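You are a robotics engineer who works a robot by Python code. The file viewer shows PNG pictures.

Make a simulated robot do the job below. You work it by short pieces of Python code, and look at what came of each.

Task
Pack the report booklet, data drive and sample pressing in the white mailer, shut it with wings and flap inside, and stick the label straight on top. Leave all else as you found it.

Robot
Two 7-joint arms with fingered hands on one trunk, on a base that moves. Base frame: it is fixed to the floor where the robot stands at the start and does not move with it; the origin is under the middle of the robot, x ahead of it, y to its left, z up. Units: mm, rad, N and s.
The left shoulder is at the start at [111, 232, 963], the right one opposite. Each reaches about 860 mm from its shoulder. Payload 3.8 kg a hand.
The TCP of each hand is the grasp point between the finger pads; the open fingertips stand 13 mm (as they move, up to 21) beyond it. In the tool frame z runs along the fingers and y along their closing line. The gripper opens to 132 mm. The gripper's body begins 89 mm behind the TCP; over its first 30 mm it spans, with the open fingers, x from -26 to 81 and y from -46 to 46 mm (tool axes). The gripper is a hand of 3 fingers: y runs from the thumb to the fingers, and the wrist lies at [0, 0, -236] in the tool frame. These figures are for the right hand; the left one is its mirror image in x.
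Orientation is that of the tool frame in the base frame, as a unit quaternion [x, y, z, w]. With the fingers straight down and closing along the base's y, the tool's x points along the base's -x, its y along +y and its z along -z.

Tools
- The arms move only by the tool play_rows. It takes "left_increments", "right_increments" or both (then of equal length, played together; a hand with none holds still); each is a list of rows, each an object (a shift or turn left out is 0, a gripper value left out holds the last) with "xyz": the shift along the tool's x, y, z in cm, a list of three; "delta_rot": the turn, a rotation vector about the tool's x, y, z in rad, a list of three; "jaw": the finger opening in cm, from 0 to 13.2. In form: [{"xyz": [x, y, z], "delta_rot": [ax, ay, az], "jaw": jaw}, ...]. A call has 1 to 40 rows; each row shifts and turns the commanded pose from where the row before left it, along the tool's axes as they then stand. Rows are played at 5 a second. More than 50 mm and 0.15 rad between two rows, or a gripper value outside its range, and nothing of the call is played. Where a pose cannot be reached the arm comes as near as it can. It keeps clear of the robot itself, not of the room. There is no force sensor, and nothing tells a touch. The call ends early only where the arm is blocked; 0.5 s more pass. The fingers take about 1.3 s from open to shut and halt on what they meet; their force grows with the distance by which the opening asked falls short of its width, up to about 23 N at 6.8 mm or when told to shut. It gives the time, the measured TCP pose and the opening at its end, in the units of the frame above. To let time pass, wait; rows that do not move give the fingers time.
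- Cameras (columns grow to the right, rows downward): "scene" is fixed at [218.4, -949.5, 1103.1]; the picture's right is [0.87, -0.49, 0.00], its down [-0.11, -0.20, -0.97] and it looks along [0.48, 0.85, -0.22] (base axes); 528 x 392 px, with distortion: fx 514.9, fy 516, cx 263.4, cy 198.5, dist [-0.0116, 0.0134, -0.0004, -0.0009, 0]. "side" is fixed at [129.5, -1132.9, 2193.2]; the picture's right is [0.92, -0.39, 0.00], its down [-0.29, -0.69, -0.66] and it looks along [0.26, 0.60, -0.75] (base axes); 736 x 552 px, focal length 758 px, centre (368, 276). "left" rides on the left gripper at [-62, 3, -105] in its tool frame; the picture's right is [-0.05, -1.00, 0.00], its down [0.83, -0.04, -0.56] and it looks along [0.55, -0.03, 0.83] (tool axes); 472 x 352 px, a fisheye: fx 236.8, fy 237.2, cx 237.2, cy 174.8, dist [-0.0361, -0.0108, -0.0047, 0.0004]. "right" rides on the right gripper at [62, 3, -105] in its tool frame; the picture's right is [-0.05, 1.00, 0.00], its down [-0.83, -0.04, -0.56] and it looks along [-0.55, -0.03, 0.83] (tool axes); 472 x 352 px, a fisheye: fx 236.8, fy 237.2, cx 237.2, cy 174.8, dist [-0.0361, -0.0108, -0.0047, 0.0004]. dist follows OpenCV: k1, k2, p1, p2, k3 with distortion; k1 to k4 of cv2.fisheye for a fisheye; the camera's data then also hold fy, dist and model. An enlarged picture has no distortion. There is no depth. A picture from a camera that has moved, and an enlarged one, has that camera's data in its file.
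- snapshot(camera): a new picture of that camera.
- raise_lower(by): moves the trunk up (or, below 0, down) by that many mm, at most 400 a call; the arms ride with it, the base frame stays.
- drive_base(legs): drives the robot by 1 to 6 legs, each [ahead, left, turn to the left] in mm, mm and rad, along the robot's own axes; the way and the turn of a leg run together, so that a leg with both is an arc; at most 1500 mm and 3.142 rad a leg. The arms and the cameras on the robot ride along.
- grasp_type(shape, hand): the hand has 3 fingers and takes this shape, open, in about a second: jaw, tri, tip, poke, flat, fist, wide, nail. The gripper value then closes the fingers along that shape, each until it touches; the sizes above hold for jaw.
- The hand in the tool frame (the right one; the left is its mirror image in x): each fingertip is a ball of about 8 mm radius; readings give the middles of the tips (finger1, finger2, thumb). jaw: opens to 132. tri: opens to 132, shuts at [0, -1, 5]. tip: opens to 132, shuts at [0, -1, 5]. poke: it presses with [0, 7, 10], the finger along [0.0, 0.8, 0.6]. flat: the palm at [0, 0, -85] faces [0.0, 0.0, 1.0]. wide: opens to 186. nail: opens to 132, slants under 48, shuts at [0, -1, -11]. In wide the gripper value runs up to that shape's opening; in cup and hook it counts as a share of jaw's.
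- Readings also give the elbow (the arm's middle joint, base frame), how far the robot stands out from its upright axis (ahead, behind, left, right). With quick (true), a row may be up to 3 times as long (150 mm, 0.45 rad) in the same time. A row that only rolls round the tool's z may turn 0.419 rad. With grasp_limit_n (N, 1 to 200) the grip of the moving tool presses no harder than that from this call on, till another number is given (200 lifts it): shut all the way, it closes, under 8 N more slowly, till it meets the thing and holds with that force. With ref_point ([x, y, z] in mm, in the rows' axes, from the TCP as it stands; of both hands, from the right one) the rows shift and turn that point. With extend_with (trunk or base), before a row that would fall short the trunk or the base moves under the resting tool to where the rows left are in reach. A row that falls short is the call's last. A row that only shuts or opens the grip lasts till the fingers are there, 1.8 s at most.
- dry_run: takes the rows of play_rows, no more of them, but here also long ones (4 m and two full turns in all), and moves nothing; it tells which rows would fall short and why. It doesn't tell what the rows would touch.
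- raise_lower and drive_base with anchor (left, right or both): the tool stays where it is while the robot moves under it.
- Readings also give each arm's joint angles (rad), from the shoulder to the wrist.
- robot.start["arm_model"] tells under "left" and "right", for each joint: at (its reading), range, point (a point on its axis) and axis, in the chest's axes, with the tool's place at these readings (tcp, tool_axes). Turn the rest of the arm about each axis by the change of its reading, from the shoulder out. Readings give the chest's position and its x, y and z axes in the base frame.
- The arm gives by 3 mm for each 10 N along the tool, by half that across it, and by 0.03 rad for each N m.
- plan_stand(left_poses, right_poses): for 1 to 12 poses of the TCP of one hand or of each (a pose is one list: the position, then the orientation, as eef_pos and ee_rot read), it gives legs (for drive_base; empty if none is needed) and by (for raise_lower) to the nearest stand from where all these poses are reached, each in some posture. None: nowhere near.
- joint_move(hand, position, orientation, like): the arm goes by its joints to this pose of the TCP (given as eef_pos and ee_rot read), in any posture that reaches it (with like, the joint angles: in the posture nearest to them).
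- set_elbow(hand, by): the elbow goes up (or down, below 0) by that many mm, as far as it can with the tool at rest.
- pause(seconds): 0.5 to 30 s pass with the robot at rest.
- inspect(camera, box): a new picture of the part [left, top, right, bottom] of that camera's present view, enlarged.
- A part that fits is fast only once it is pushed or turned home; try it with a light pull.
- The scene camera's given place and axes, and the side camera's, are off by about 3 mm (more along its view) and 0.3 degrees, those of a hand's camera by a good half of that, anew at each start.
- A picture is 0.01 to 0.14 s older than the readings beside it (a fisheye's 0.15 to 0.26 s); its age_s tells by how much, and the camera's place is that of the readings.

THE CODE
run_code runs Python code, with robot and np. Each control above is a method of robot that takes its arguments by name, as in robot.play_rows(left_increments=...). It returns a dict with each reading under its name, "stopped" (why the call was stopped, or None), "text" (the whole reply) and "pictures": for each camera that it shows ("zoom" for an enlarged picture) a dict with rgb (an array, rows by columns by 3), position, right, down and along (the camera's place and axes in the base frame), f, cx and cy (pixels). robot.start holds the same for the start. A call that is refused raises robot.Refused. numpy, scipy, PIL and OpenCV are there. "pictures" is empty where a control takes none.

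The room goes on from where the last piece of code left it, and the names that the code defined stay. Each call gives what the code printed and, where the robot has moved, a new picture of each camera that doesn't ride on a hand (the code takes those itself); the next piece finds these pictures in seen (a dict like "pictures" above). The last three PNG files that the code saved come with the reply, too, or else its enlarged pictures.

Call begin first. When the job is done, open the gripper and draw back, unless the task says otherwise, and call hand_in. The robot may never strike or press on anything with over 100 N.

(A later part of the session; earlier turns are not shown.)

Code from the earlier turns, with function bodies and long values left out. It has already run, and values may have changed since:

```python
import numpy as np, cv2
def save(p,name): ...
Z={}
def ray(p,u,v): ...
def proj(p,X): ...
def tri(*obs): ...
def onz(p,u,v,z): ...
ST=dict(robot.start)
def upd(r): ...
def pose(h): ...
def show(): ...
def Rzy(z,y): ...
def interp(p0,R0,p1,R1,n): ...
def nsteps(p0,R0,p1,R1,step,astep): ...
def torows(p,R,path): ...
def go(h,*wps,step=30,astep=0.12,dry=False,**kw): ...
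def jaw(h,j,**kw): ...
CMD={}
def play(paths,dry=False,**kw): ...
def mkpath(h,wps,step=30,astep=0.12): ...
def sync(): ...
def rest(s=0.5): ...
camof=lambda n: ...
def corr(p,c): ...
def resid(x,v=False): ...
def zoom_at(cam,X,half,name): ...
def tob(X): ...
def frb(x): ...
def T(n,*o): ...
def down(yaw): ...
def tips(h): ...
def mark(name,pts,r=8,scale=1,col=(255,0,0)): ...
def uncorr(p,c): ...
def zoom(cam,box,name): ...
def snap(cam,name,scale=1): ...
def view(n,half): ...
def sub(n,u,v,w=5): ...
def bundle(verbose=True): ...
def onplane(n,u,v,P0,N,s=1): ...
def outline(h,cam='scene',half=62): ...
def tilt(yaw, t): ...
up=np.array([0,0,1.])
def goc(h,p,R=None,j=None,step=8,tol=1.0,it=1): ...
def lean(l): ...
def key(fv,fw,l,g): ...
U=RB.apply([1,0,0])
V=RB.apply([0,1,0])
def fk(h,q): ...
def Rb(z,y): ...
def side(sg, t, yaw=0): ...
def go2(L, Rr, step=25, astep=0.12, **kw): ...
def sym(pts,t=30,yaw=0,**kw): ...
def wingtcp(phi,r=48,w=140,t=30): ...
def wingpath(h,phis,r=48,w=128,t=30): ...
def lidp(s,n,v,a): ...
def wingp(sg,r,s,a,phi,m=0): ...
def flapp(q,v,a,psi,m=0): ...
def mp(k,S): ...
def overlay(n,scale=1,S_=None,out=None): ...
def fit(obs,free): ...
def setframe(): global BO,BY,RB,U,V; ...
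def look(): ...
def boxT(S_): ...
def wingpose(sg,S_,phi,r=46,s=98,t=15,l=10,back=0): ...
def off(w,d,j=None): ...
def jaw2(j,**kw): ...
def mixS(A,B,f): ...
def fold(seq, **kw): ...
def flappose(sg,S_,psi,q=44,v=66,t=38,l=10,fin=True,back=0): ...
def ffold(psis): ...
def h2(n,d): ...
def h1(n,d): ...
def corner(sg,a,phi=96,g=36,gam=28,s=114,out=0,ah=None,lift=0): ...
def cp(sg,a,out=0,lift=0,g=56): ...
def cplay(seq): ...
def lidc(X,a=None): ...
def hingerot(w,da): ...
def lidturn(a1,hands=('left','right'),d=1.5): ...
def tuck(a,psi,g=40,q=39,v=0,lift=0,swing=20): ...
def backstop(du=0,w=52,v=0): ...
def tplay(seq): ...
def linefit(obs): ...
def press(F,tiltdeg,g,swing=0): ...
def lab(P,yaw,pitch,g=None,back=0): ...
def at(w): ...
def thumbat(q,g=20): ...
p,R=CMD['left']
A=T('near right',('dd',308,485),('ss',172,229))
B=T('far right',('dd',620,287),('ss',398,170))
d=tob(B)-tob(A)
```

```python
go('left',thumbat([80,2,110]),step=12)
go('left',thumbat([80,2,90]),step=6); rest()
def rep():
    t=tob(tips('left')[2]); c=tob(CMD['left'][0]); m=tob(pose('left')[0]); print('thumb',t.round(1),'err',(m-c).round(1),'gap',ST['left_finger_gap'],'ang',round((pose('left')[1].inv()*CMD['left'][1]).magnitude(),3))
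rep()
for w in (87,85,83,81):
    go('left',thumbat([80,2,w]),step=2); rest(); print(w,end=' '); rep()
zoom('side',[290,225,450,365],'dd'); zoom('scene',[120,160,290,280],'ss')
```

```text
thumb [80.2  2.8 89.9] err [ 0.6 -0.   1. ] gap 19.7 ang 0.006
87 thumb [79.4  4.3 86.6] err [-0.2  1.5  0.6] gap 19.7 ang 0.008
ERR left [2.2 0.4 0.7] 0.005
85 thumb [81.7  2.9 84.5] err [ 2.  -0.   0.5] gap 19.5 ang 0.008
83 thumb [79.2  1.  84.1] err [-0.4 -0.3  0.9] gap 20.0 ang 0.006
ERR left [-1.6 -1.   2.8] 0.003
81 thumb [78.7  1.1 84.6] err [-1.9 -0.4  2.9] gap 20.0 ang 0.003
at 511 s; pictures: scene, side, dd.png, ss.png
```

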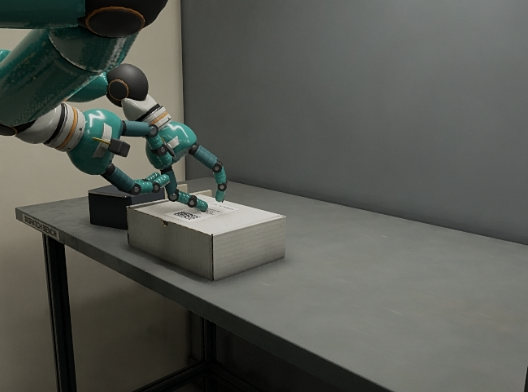

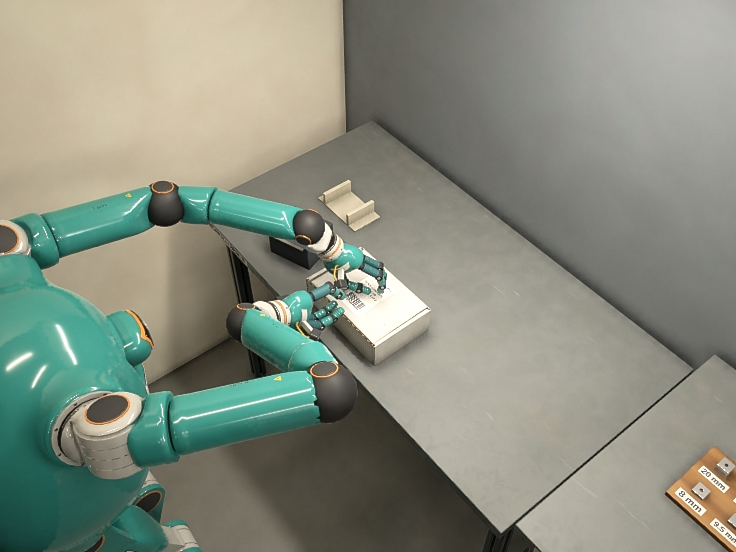

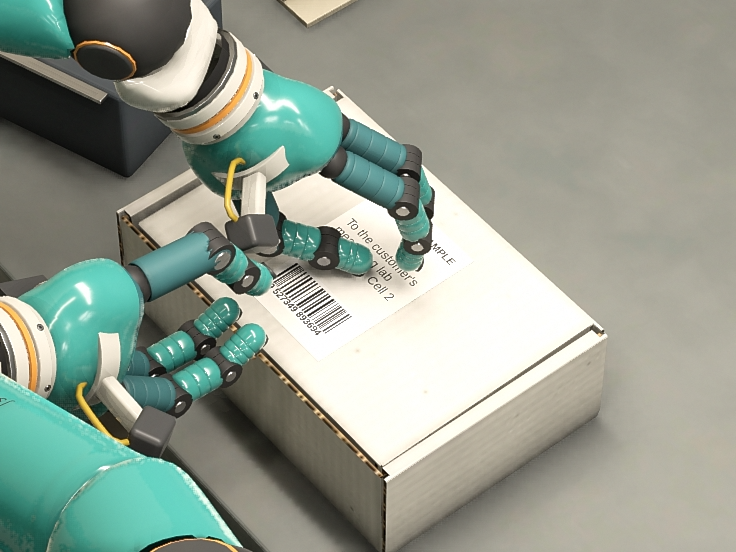

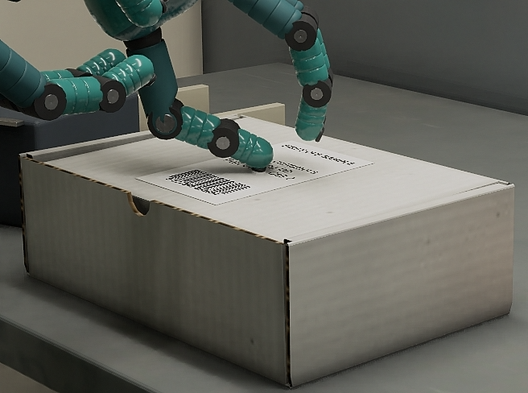

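```python
rest(2)
p,R=CMD['right']
go('right',(p-U*30-V*110+up*30,R),step=20)
go('left',thumbat([80,2,98]),step=5)
def lidw(u): return 84.3+(u-80)*3.2/114
for (u,v) in [(120,2),(124,27),(124,-23),(80,-23),(80,27),(36,27),(36,-23),(40,2)]:
    w=lidw(u)
    go('left',thumbat([u,v,w+12]),step=15); rest()
    go('left',thumbat([u,v,w+2]),step=5); go('left',thumbat([u,v,w-3]),step=2.5); rest(1.0); print(u,v,end=' '); rep()
    go('left',thumbat([u,v,w+12]),step=5)
go('left',thumbat([50,10,140]),step=15); rest()
zoom('side',[290,225,450,365],'dd'); zoom('scene',[120,160,290,280],'ss')
```

```text
ERR right [-1.7  2.4  0.3] 0.004
ERR left [ 0.4 -0.4  2.5] 0.005
120 2 thumb [121.3   2.   85.8] err [ 1.  -0.5  3.4] gap 19.2 ang 0.004
ERR left [0.3 0.7 3.3] 0.005
124 27 thumb [126.3  26.   86. ] err [ 1.5 -0.9  3.4] gap 19.0 ang 0.004
ERR left [-1.2  7.1  0.1] 0.004
ERR left [-3.9  6.1 -1.4] 0.004
ERR left [-3.5  7.9  0.5] 0.004
124 -23 thumb [124.3 -17.   87.3] err [-0.   6.7  2.8] gap 20.1 ang 0.008
ERR left [-0.2  6.3  1.3] 0.003
ERR left [-1.5  5.9 -0.1] 0.004
ERR left [-1.7  5.5 -0.5] 0.002
ERR left [-1.9  6.8  1.5] 0.004
80 -23 thumb [ 80.8 -17.   83.3] err [0.4 6.7 2. ] gap 19.7 ang 0.004
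ERR left [-2.   6.4 -0.4] 0.002
ERR left [-1.7  6.6  0.2] 0.004
ERR left [-1.1  6.3  1.4] 0.002
ERR left [-1.5  7.6  0.9] 0.004
80 27 thumb [80.8 33.2 85.8] err [0.9 5.8 3.2] gap 20.4 ang 0.006
ERR left [-1.2  6.1  0.2] 0.004
ERR left [-1.9  5.3  0.6] 0.006
ERR left [-1.9  4.9  1.9] 0.004
ERR left [-3.5  6.3  2.8] 0.004
36 27 thumb [35.5 33.9 83.1] err [-1.3  6.7  3.3] gap 19.9 ang 0.006
ERR left [-2.3  6.4  0.1] 0.004
ERR left [-2.7  3.9 -1.7] 0.004
ERR left [-3.1  5.7 -0.8] 0.006
ERR left [-3.2  6.3  1.7] 0.006
36 -23 thumb [ 35.  -18.4  83. ] err [-1.2  4.7  2.7] gap 19.4 ang 0.006
ERR left [-1.8  7.5 -0.3] 0.004
ERR left [-1.2  5.5 -0.8] 0.006
ERR left [-1.5  7.3 -0.1] 0.004
ERR left [-1.5  6.5  2.1] 0.004
40 2 thumb [40.5  9.  82.4] err [-0.2  6.8  1.8] gap 19.6 ang 0.006
ERR left [-2.4  5.4 -1.7] 0.004
ERR left [-2.   5.3  0.3] 0.004
at 560 s; pictures: scene, side, dd.png, ss.png
```

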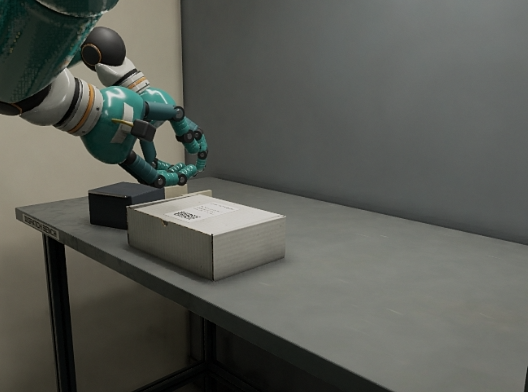

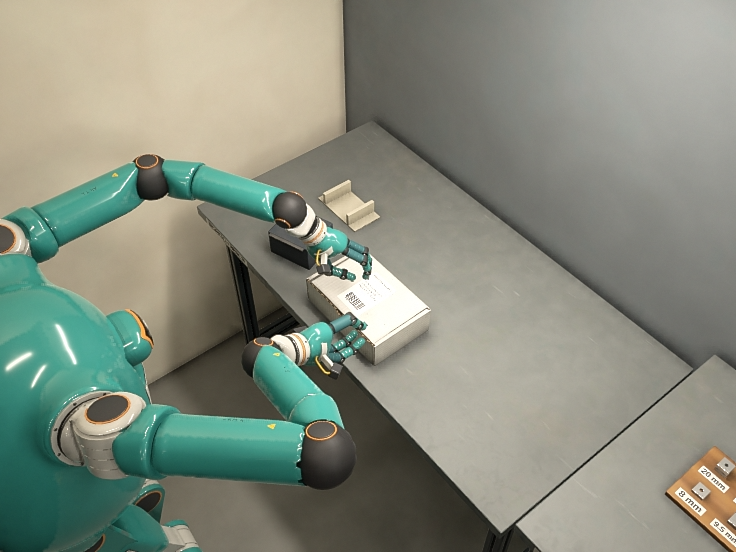

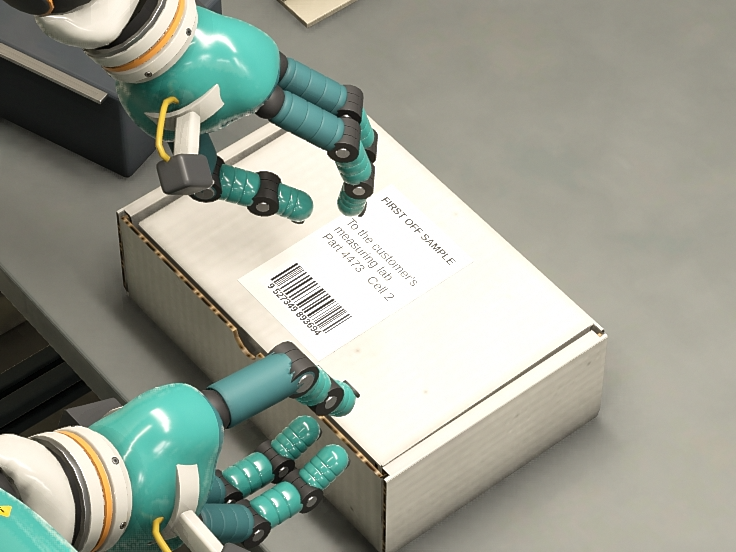

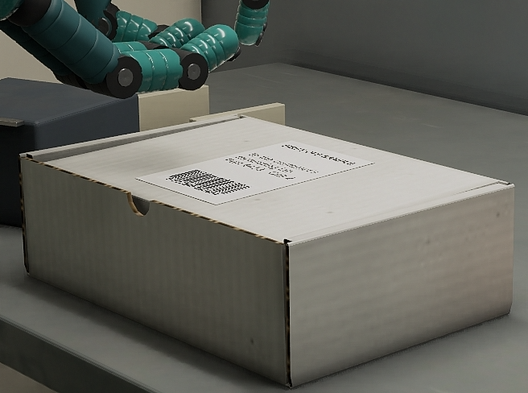

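```python
sync()
p,R=CMD['left']
go('left',(p+up*70-U*60+V*80,R),step=20)
p,R=CMD['right']
go('right',(p+up*40-U*50-V*60,R),step=20)
rest(1)
zoom('side',[320,255,410,325],'dd'); zoom('scene',[150,185,270,245],'ss'); zoom('side',[295,240,440,370],'d2')
```

```text
ERR left [-1.4  2.   0.5] 0.003
ERR right [ 10.9  19.9 -10.9] 0.003
cmd reset time_s: 565.0
left_eef_pos: [457.2, -57.4, 1023.3]
left_ee_rot: [0.816, 0.493, 0.181, 0.24]
left_finger_gap: 21.1
left_shape: jaw
left_fingertips: [[-10.9, 17.1, 5.7], [12.4, 18.2, 5.5], [0.0, -18.3, 4.3]]
left_joint angles: [1.716, 0.904, -1.257, 1.705, 1.335, -1.065, 0.504]
left_elbow: [122.2, 209
at 566 s; pictures: scene, side, dd.png, ss.png, d2.png
```

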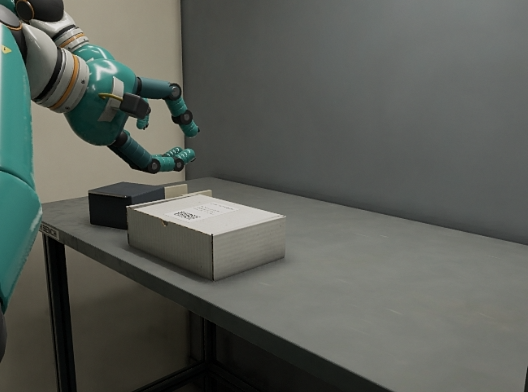

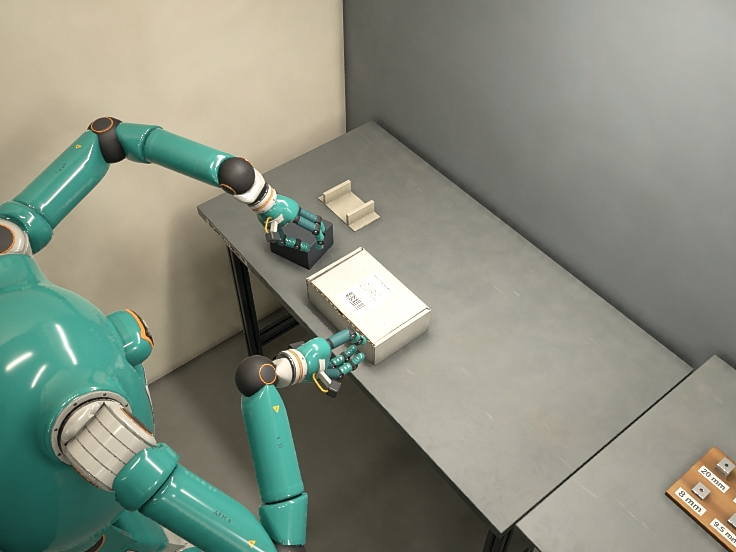

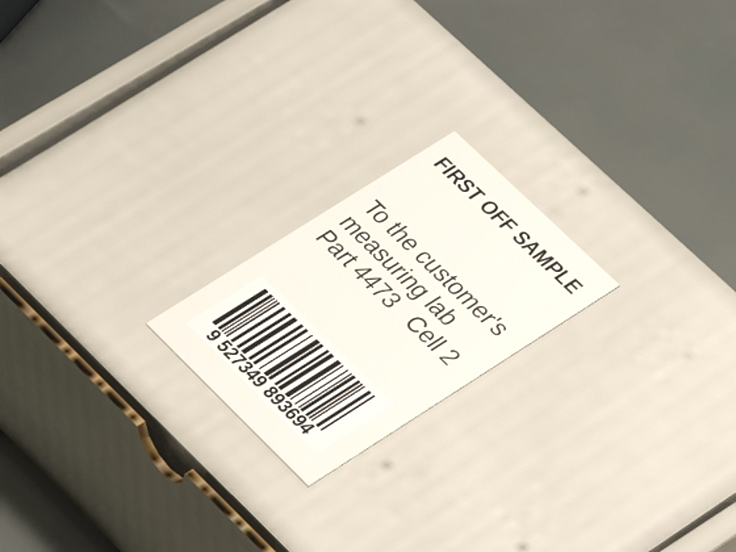

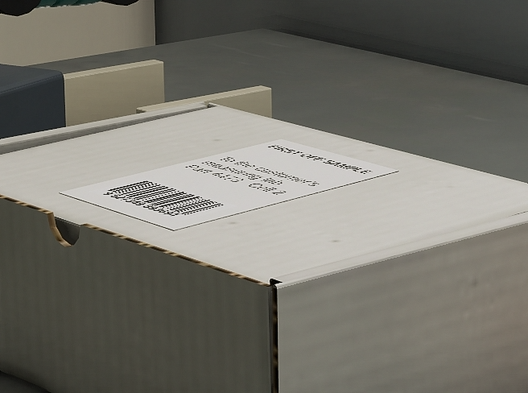

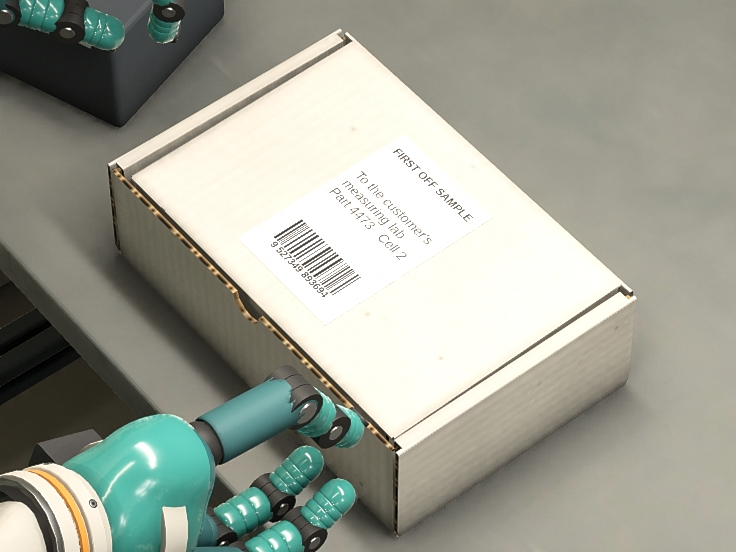

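```python
show(); print(tob(pose('right')[0]), tob(pose('left')[0]))
sync()
go('left',thumbat([85,0,130]),thumbat([85,0,80]),thumbat([85,-27,100]),thumbat([36,-27,80]),thumbat([115,-27,82]),dry=True)
```

```text
left [ 457.2  -58.5 1021.2] y [ 0.72 -0.4   0.57] z [ 0.53 -0.21 -0.82] gap 21.1 q [ 1.71  0.9  -1.26  1.7   1.34 -1.06  0.5 ] elb [122.2, 209.3, 1211.3]
right [ 441.3 -352.8 1029.6] y [-0.42 -0.12 -0.9 ] z [ 0.87  0.24 -0.43] gap 14.2 q [ 0.54  0.91 -0.22  2.51  0.29 -1.52 -2.26] elb [176.6, -659.3, 976.6]
t 566.0 base [-95.5, -241.1, 0.268] trunk [-460.0, 21.0]
[ -97.607 -191.508  230.6  ] [ -1.94   87.263 222.2  ]
every row is in reach
left fingertips at the last pose, as now bent (base frame): [[624.0, -161.0, 902.0], [634.0, -140.0, 904.0], [602.0, -136.0, 883.0]]
at 566 s; pictures: scene, side
```

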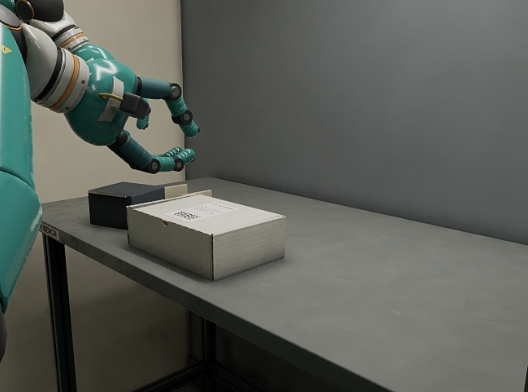

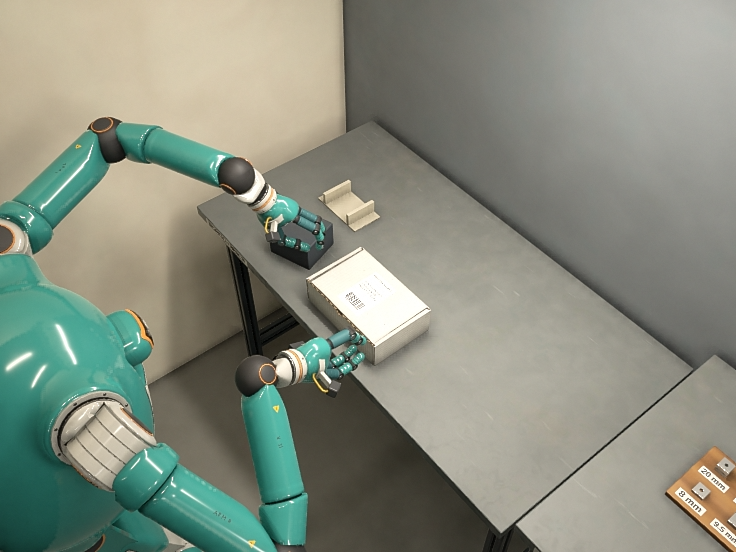

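```python
go('left',thumbat([85,0,135]),step=20)
for (u,v,ov) in [(85,0,5.0),(100,-26,3.5),(55,-26,3.0)]:
    w=lidw(u)
    go('left',thumbat([u,v,w+12]),step=12); rest()
    go('left',thumbat([u,v,w+2]),step=5); go('left',thumbat([u,v,w-ov]),step=2); rest(2.0); print(u,v,end=' '); rep()
    go('left',thumbat([u,v,w+12]),step=4)
go('left',thumbat([50,10,160]),step=15); rest()
zoom('side',[295,240,440,370],'d2'); zoom('scene',[120,160,290,280],'ss')
```

```text
ERR left [-0.8  1.5  3. ] 0.004
ERR left [2.1 0.9 2.3] 0.006
ERR left [0.1 0.6 2. ] 0.006
ERR left [0.1 1.2 3.8] 0.006
85 0 thumb [85.7 -0.7 84.2] err [ 1.8 -0.2  5.1] gap 18.9 ang 0.007
ERR left [0.7 1.9 1.3] 0.006
ERR left [0.4 0.4 4.3] 0.006
100 -26 thumb [100.6 -25.3  86.4] err [1.3 0.3 4.4] gap 20.4 ang 0.007
ERR left [2.6 0.8 2.7] 0.006
ERR left [ 1.2 -0.3  2.2] 0.005
ERR left [-0.7  1.4  1.7] 0.006
ERR left [1.  0.2 3. ] 0.005
55 -26 thumb [ 56.8 -26.   84.4] err [ 0.9 -0.   3.3] gap 18.8 ang 0.005
ERR left [ 1.1 -0.2  3.2] 0.005
ERR left [ 1.  -0.4  2.3] 0.005
at 590 s; pictures: scene, side, d2.png, ss.png
```

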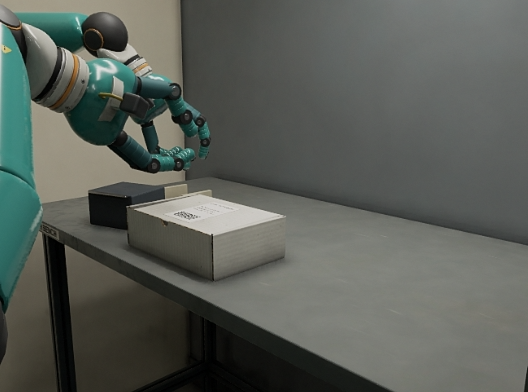

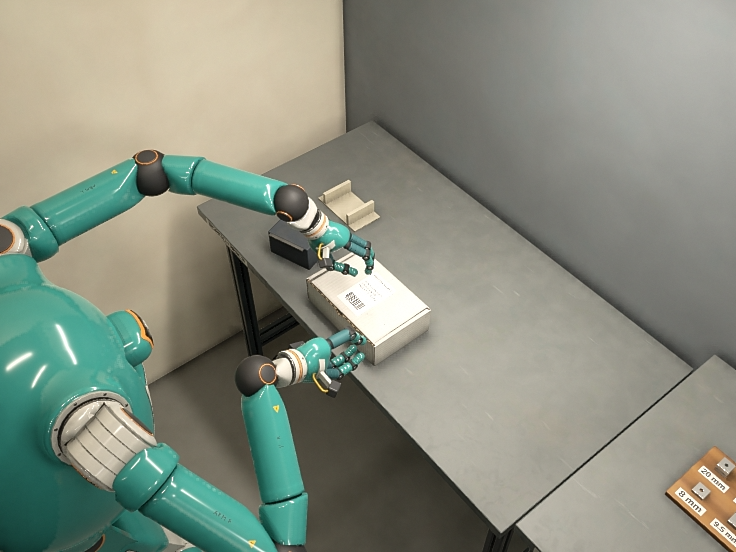

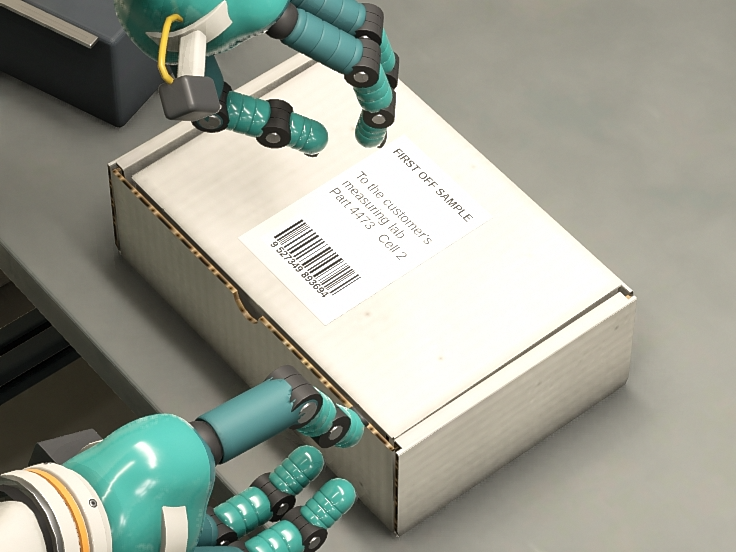

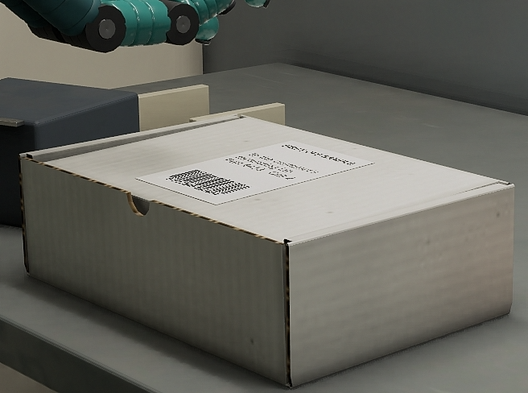

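```python
u,v=85,0; w=lidw(u)
go('left',thumbat([u,v,w+12]),step=12); rest()
es=[]
for i in range(3):
    go('left',thumbat([u,v,w+10-2*i]),step=4); rest(); es.append(tob(tips('left')[2])[2]-(w+10-2*i))
e=float(np.mean(es)); print('free offset',np.round(es,1))
go('left',thumbat([u,v,w+1-e]),step=3); go('left',thumbat([u,v,w-4.8-e]),step=2); rest(2.5); rep()
go('left',thumbat([u,v,w+12]),step=4)
go('left',thumbat([40,30,180]),step=15)
go('left',thumbat([-10,110,250]),step=20); rest()
zoom('side',[295,240,440,370],'d2'); zoom('scene',[120,160,290,280],'ss')
```

```text
ERR left [ 0.5 -1.7  1.6] 0.005
ERR left [ 1.5 -1.2  3.4] 0.005
ERR left [ 2.4 -0.9  3. ] 0.005
free offset [2.  1.7 0.4]
ERR left [1.1 0.4 5.2] 0.005
thumb [87.  -0.7 85. ] err [ 2.1 -0.8  7. ] gap 20.5 ang 0.008
ERR left [ 1.3 -0.9  1.4] 0.005
ERR left [-0.6  1.3  2.1] 0.005
at 606 s; pictures: scene, side, d2.png, ss.png
```

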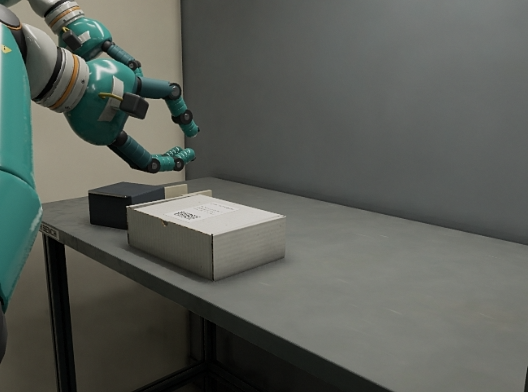

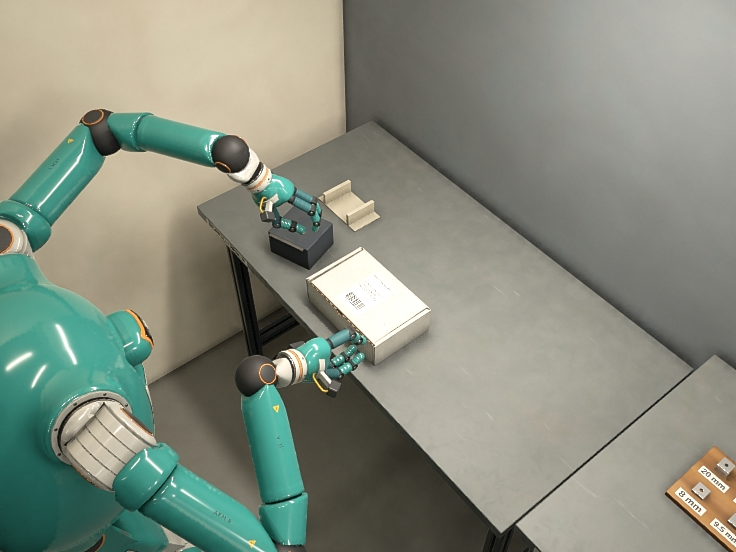

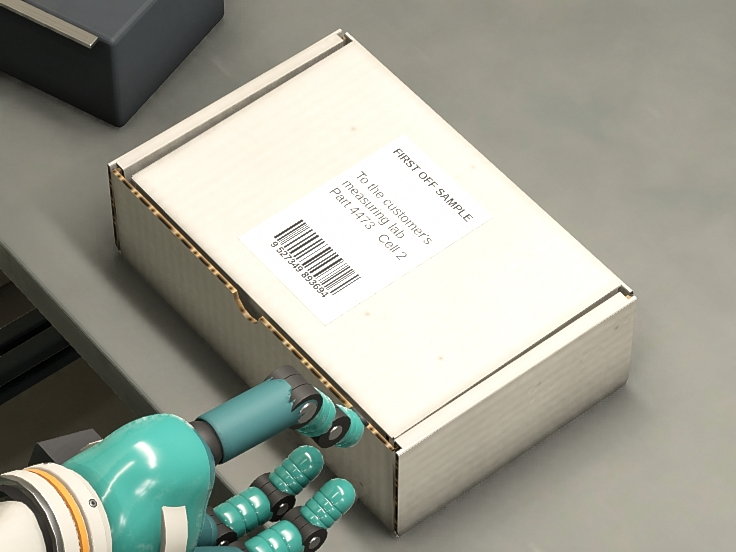

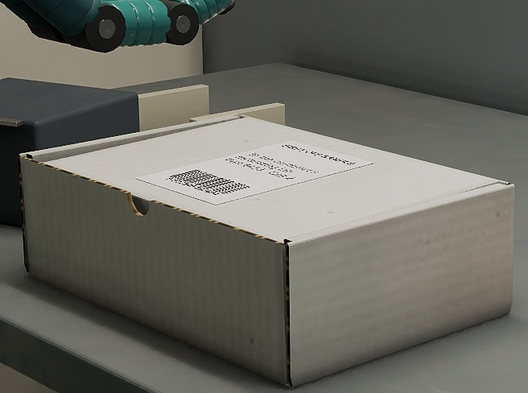

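```python
jaw2(110); rest(5); show()
for h in ('left','right'): print(h,[tob(t).round(0) for t in tips(h)])
from PIL import Image
a=robot.start['pictures']['side']['rgb']; b=robot.snapshot(camera='side')['pictures']['side']['rgb']
Image.fromarray(np.hstack([a,b]).astype(np.uint8)).save('cmp.png')
zoom('side',[295,240,440,370],'d2'); zoom('scene',[120,160,290,280],'ss')
```

```text
left [ 454.2  -44.2 1064.6] y [ 0.72 -0.39  0.57] z [ 0.53 -0.22 -0.82] gap 106.3 q [ 1.76  0.95 -1.2   1.68  1.43 -1.12  0.44] elb [116.6, 211.0, 1230.3]
right [ 440.1 -352.9 1029.1] y [-0.42 -0.12 -0.9 ] z [ 0.87  0.25 -0.43] gap 110.1 q [ 0.55  0.91 -0.22  2.51  0.29 -1.52 -2.26] elb [179.2, -661.2, 978.1]
t 612.1 base [-95.5, -241.1, 0.268] trunk [-460.0, 21.0]
left [array([ 30.,  55., 296.]), array([ 46.,  73., 298.]), array([-36., 137., 226.])]
right [array([-122., -202.,  171.]), array([-121., -178.,  171.]), array([ -67., -191.,  286.])]
at 612 s; pictures: scene, side, cmp.png, d2.png, ss.png
```

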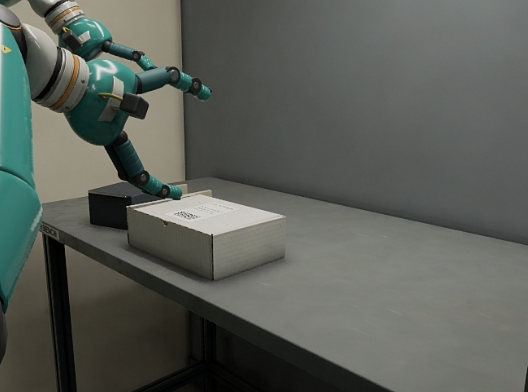

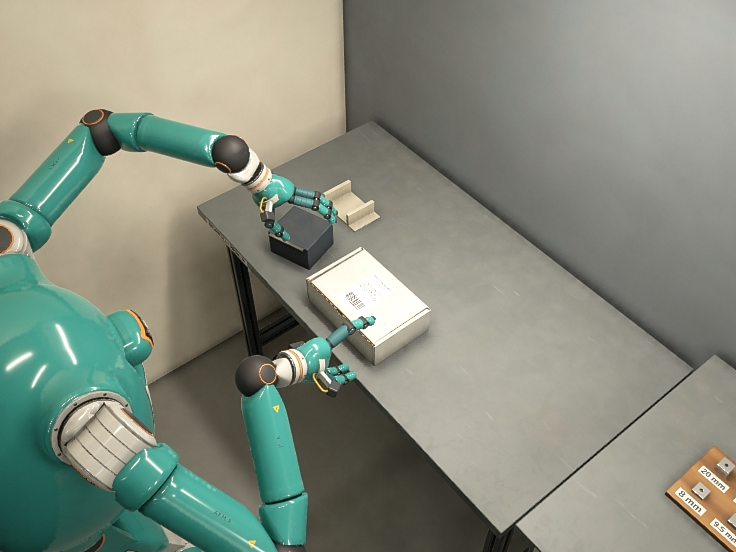

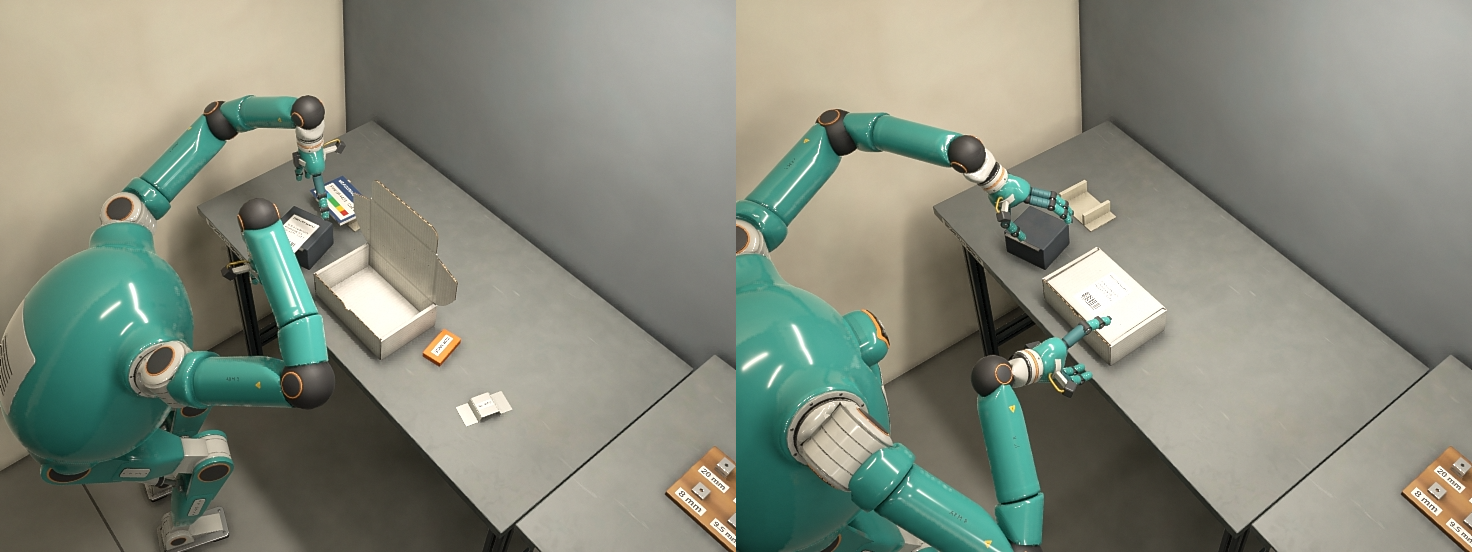

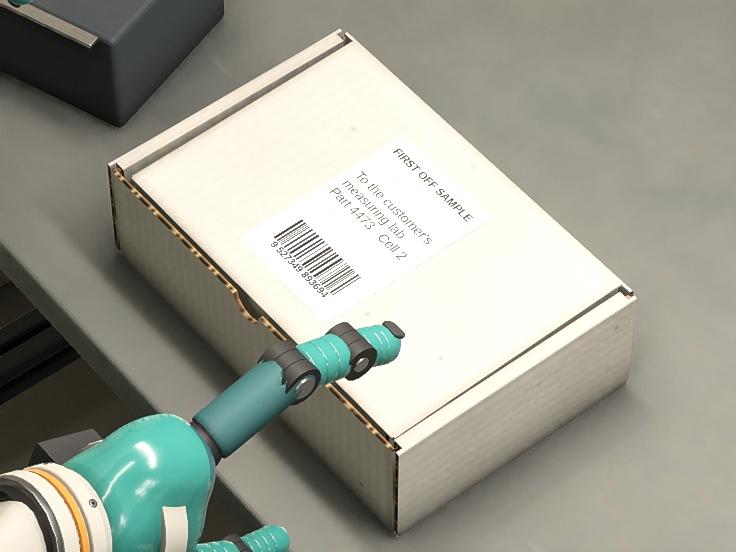

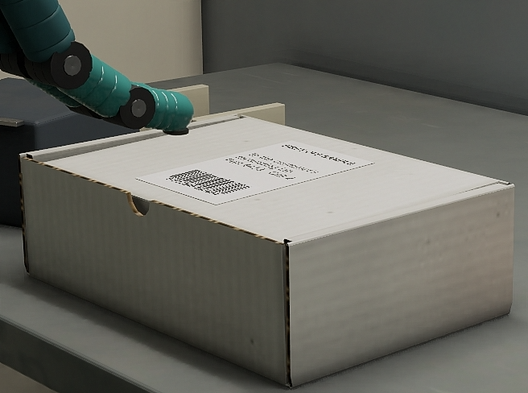

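Request:
hand_in()

```text
Handed in.
```

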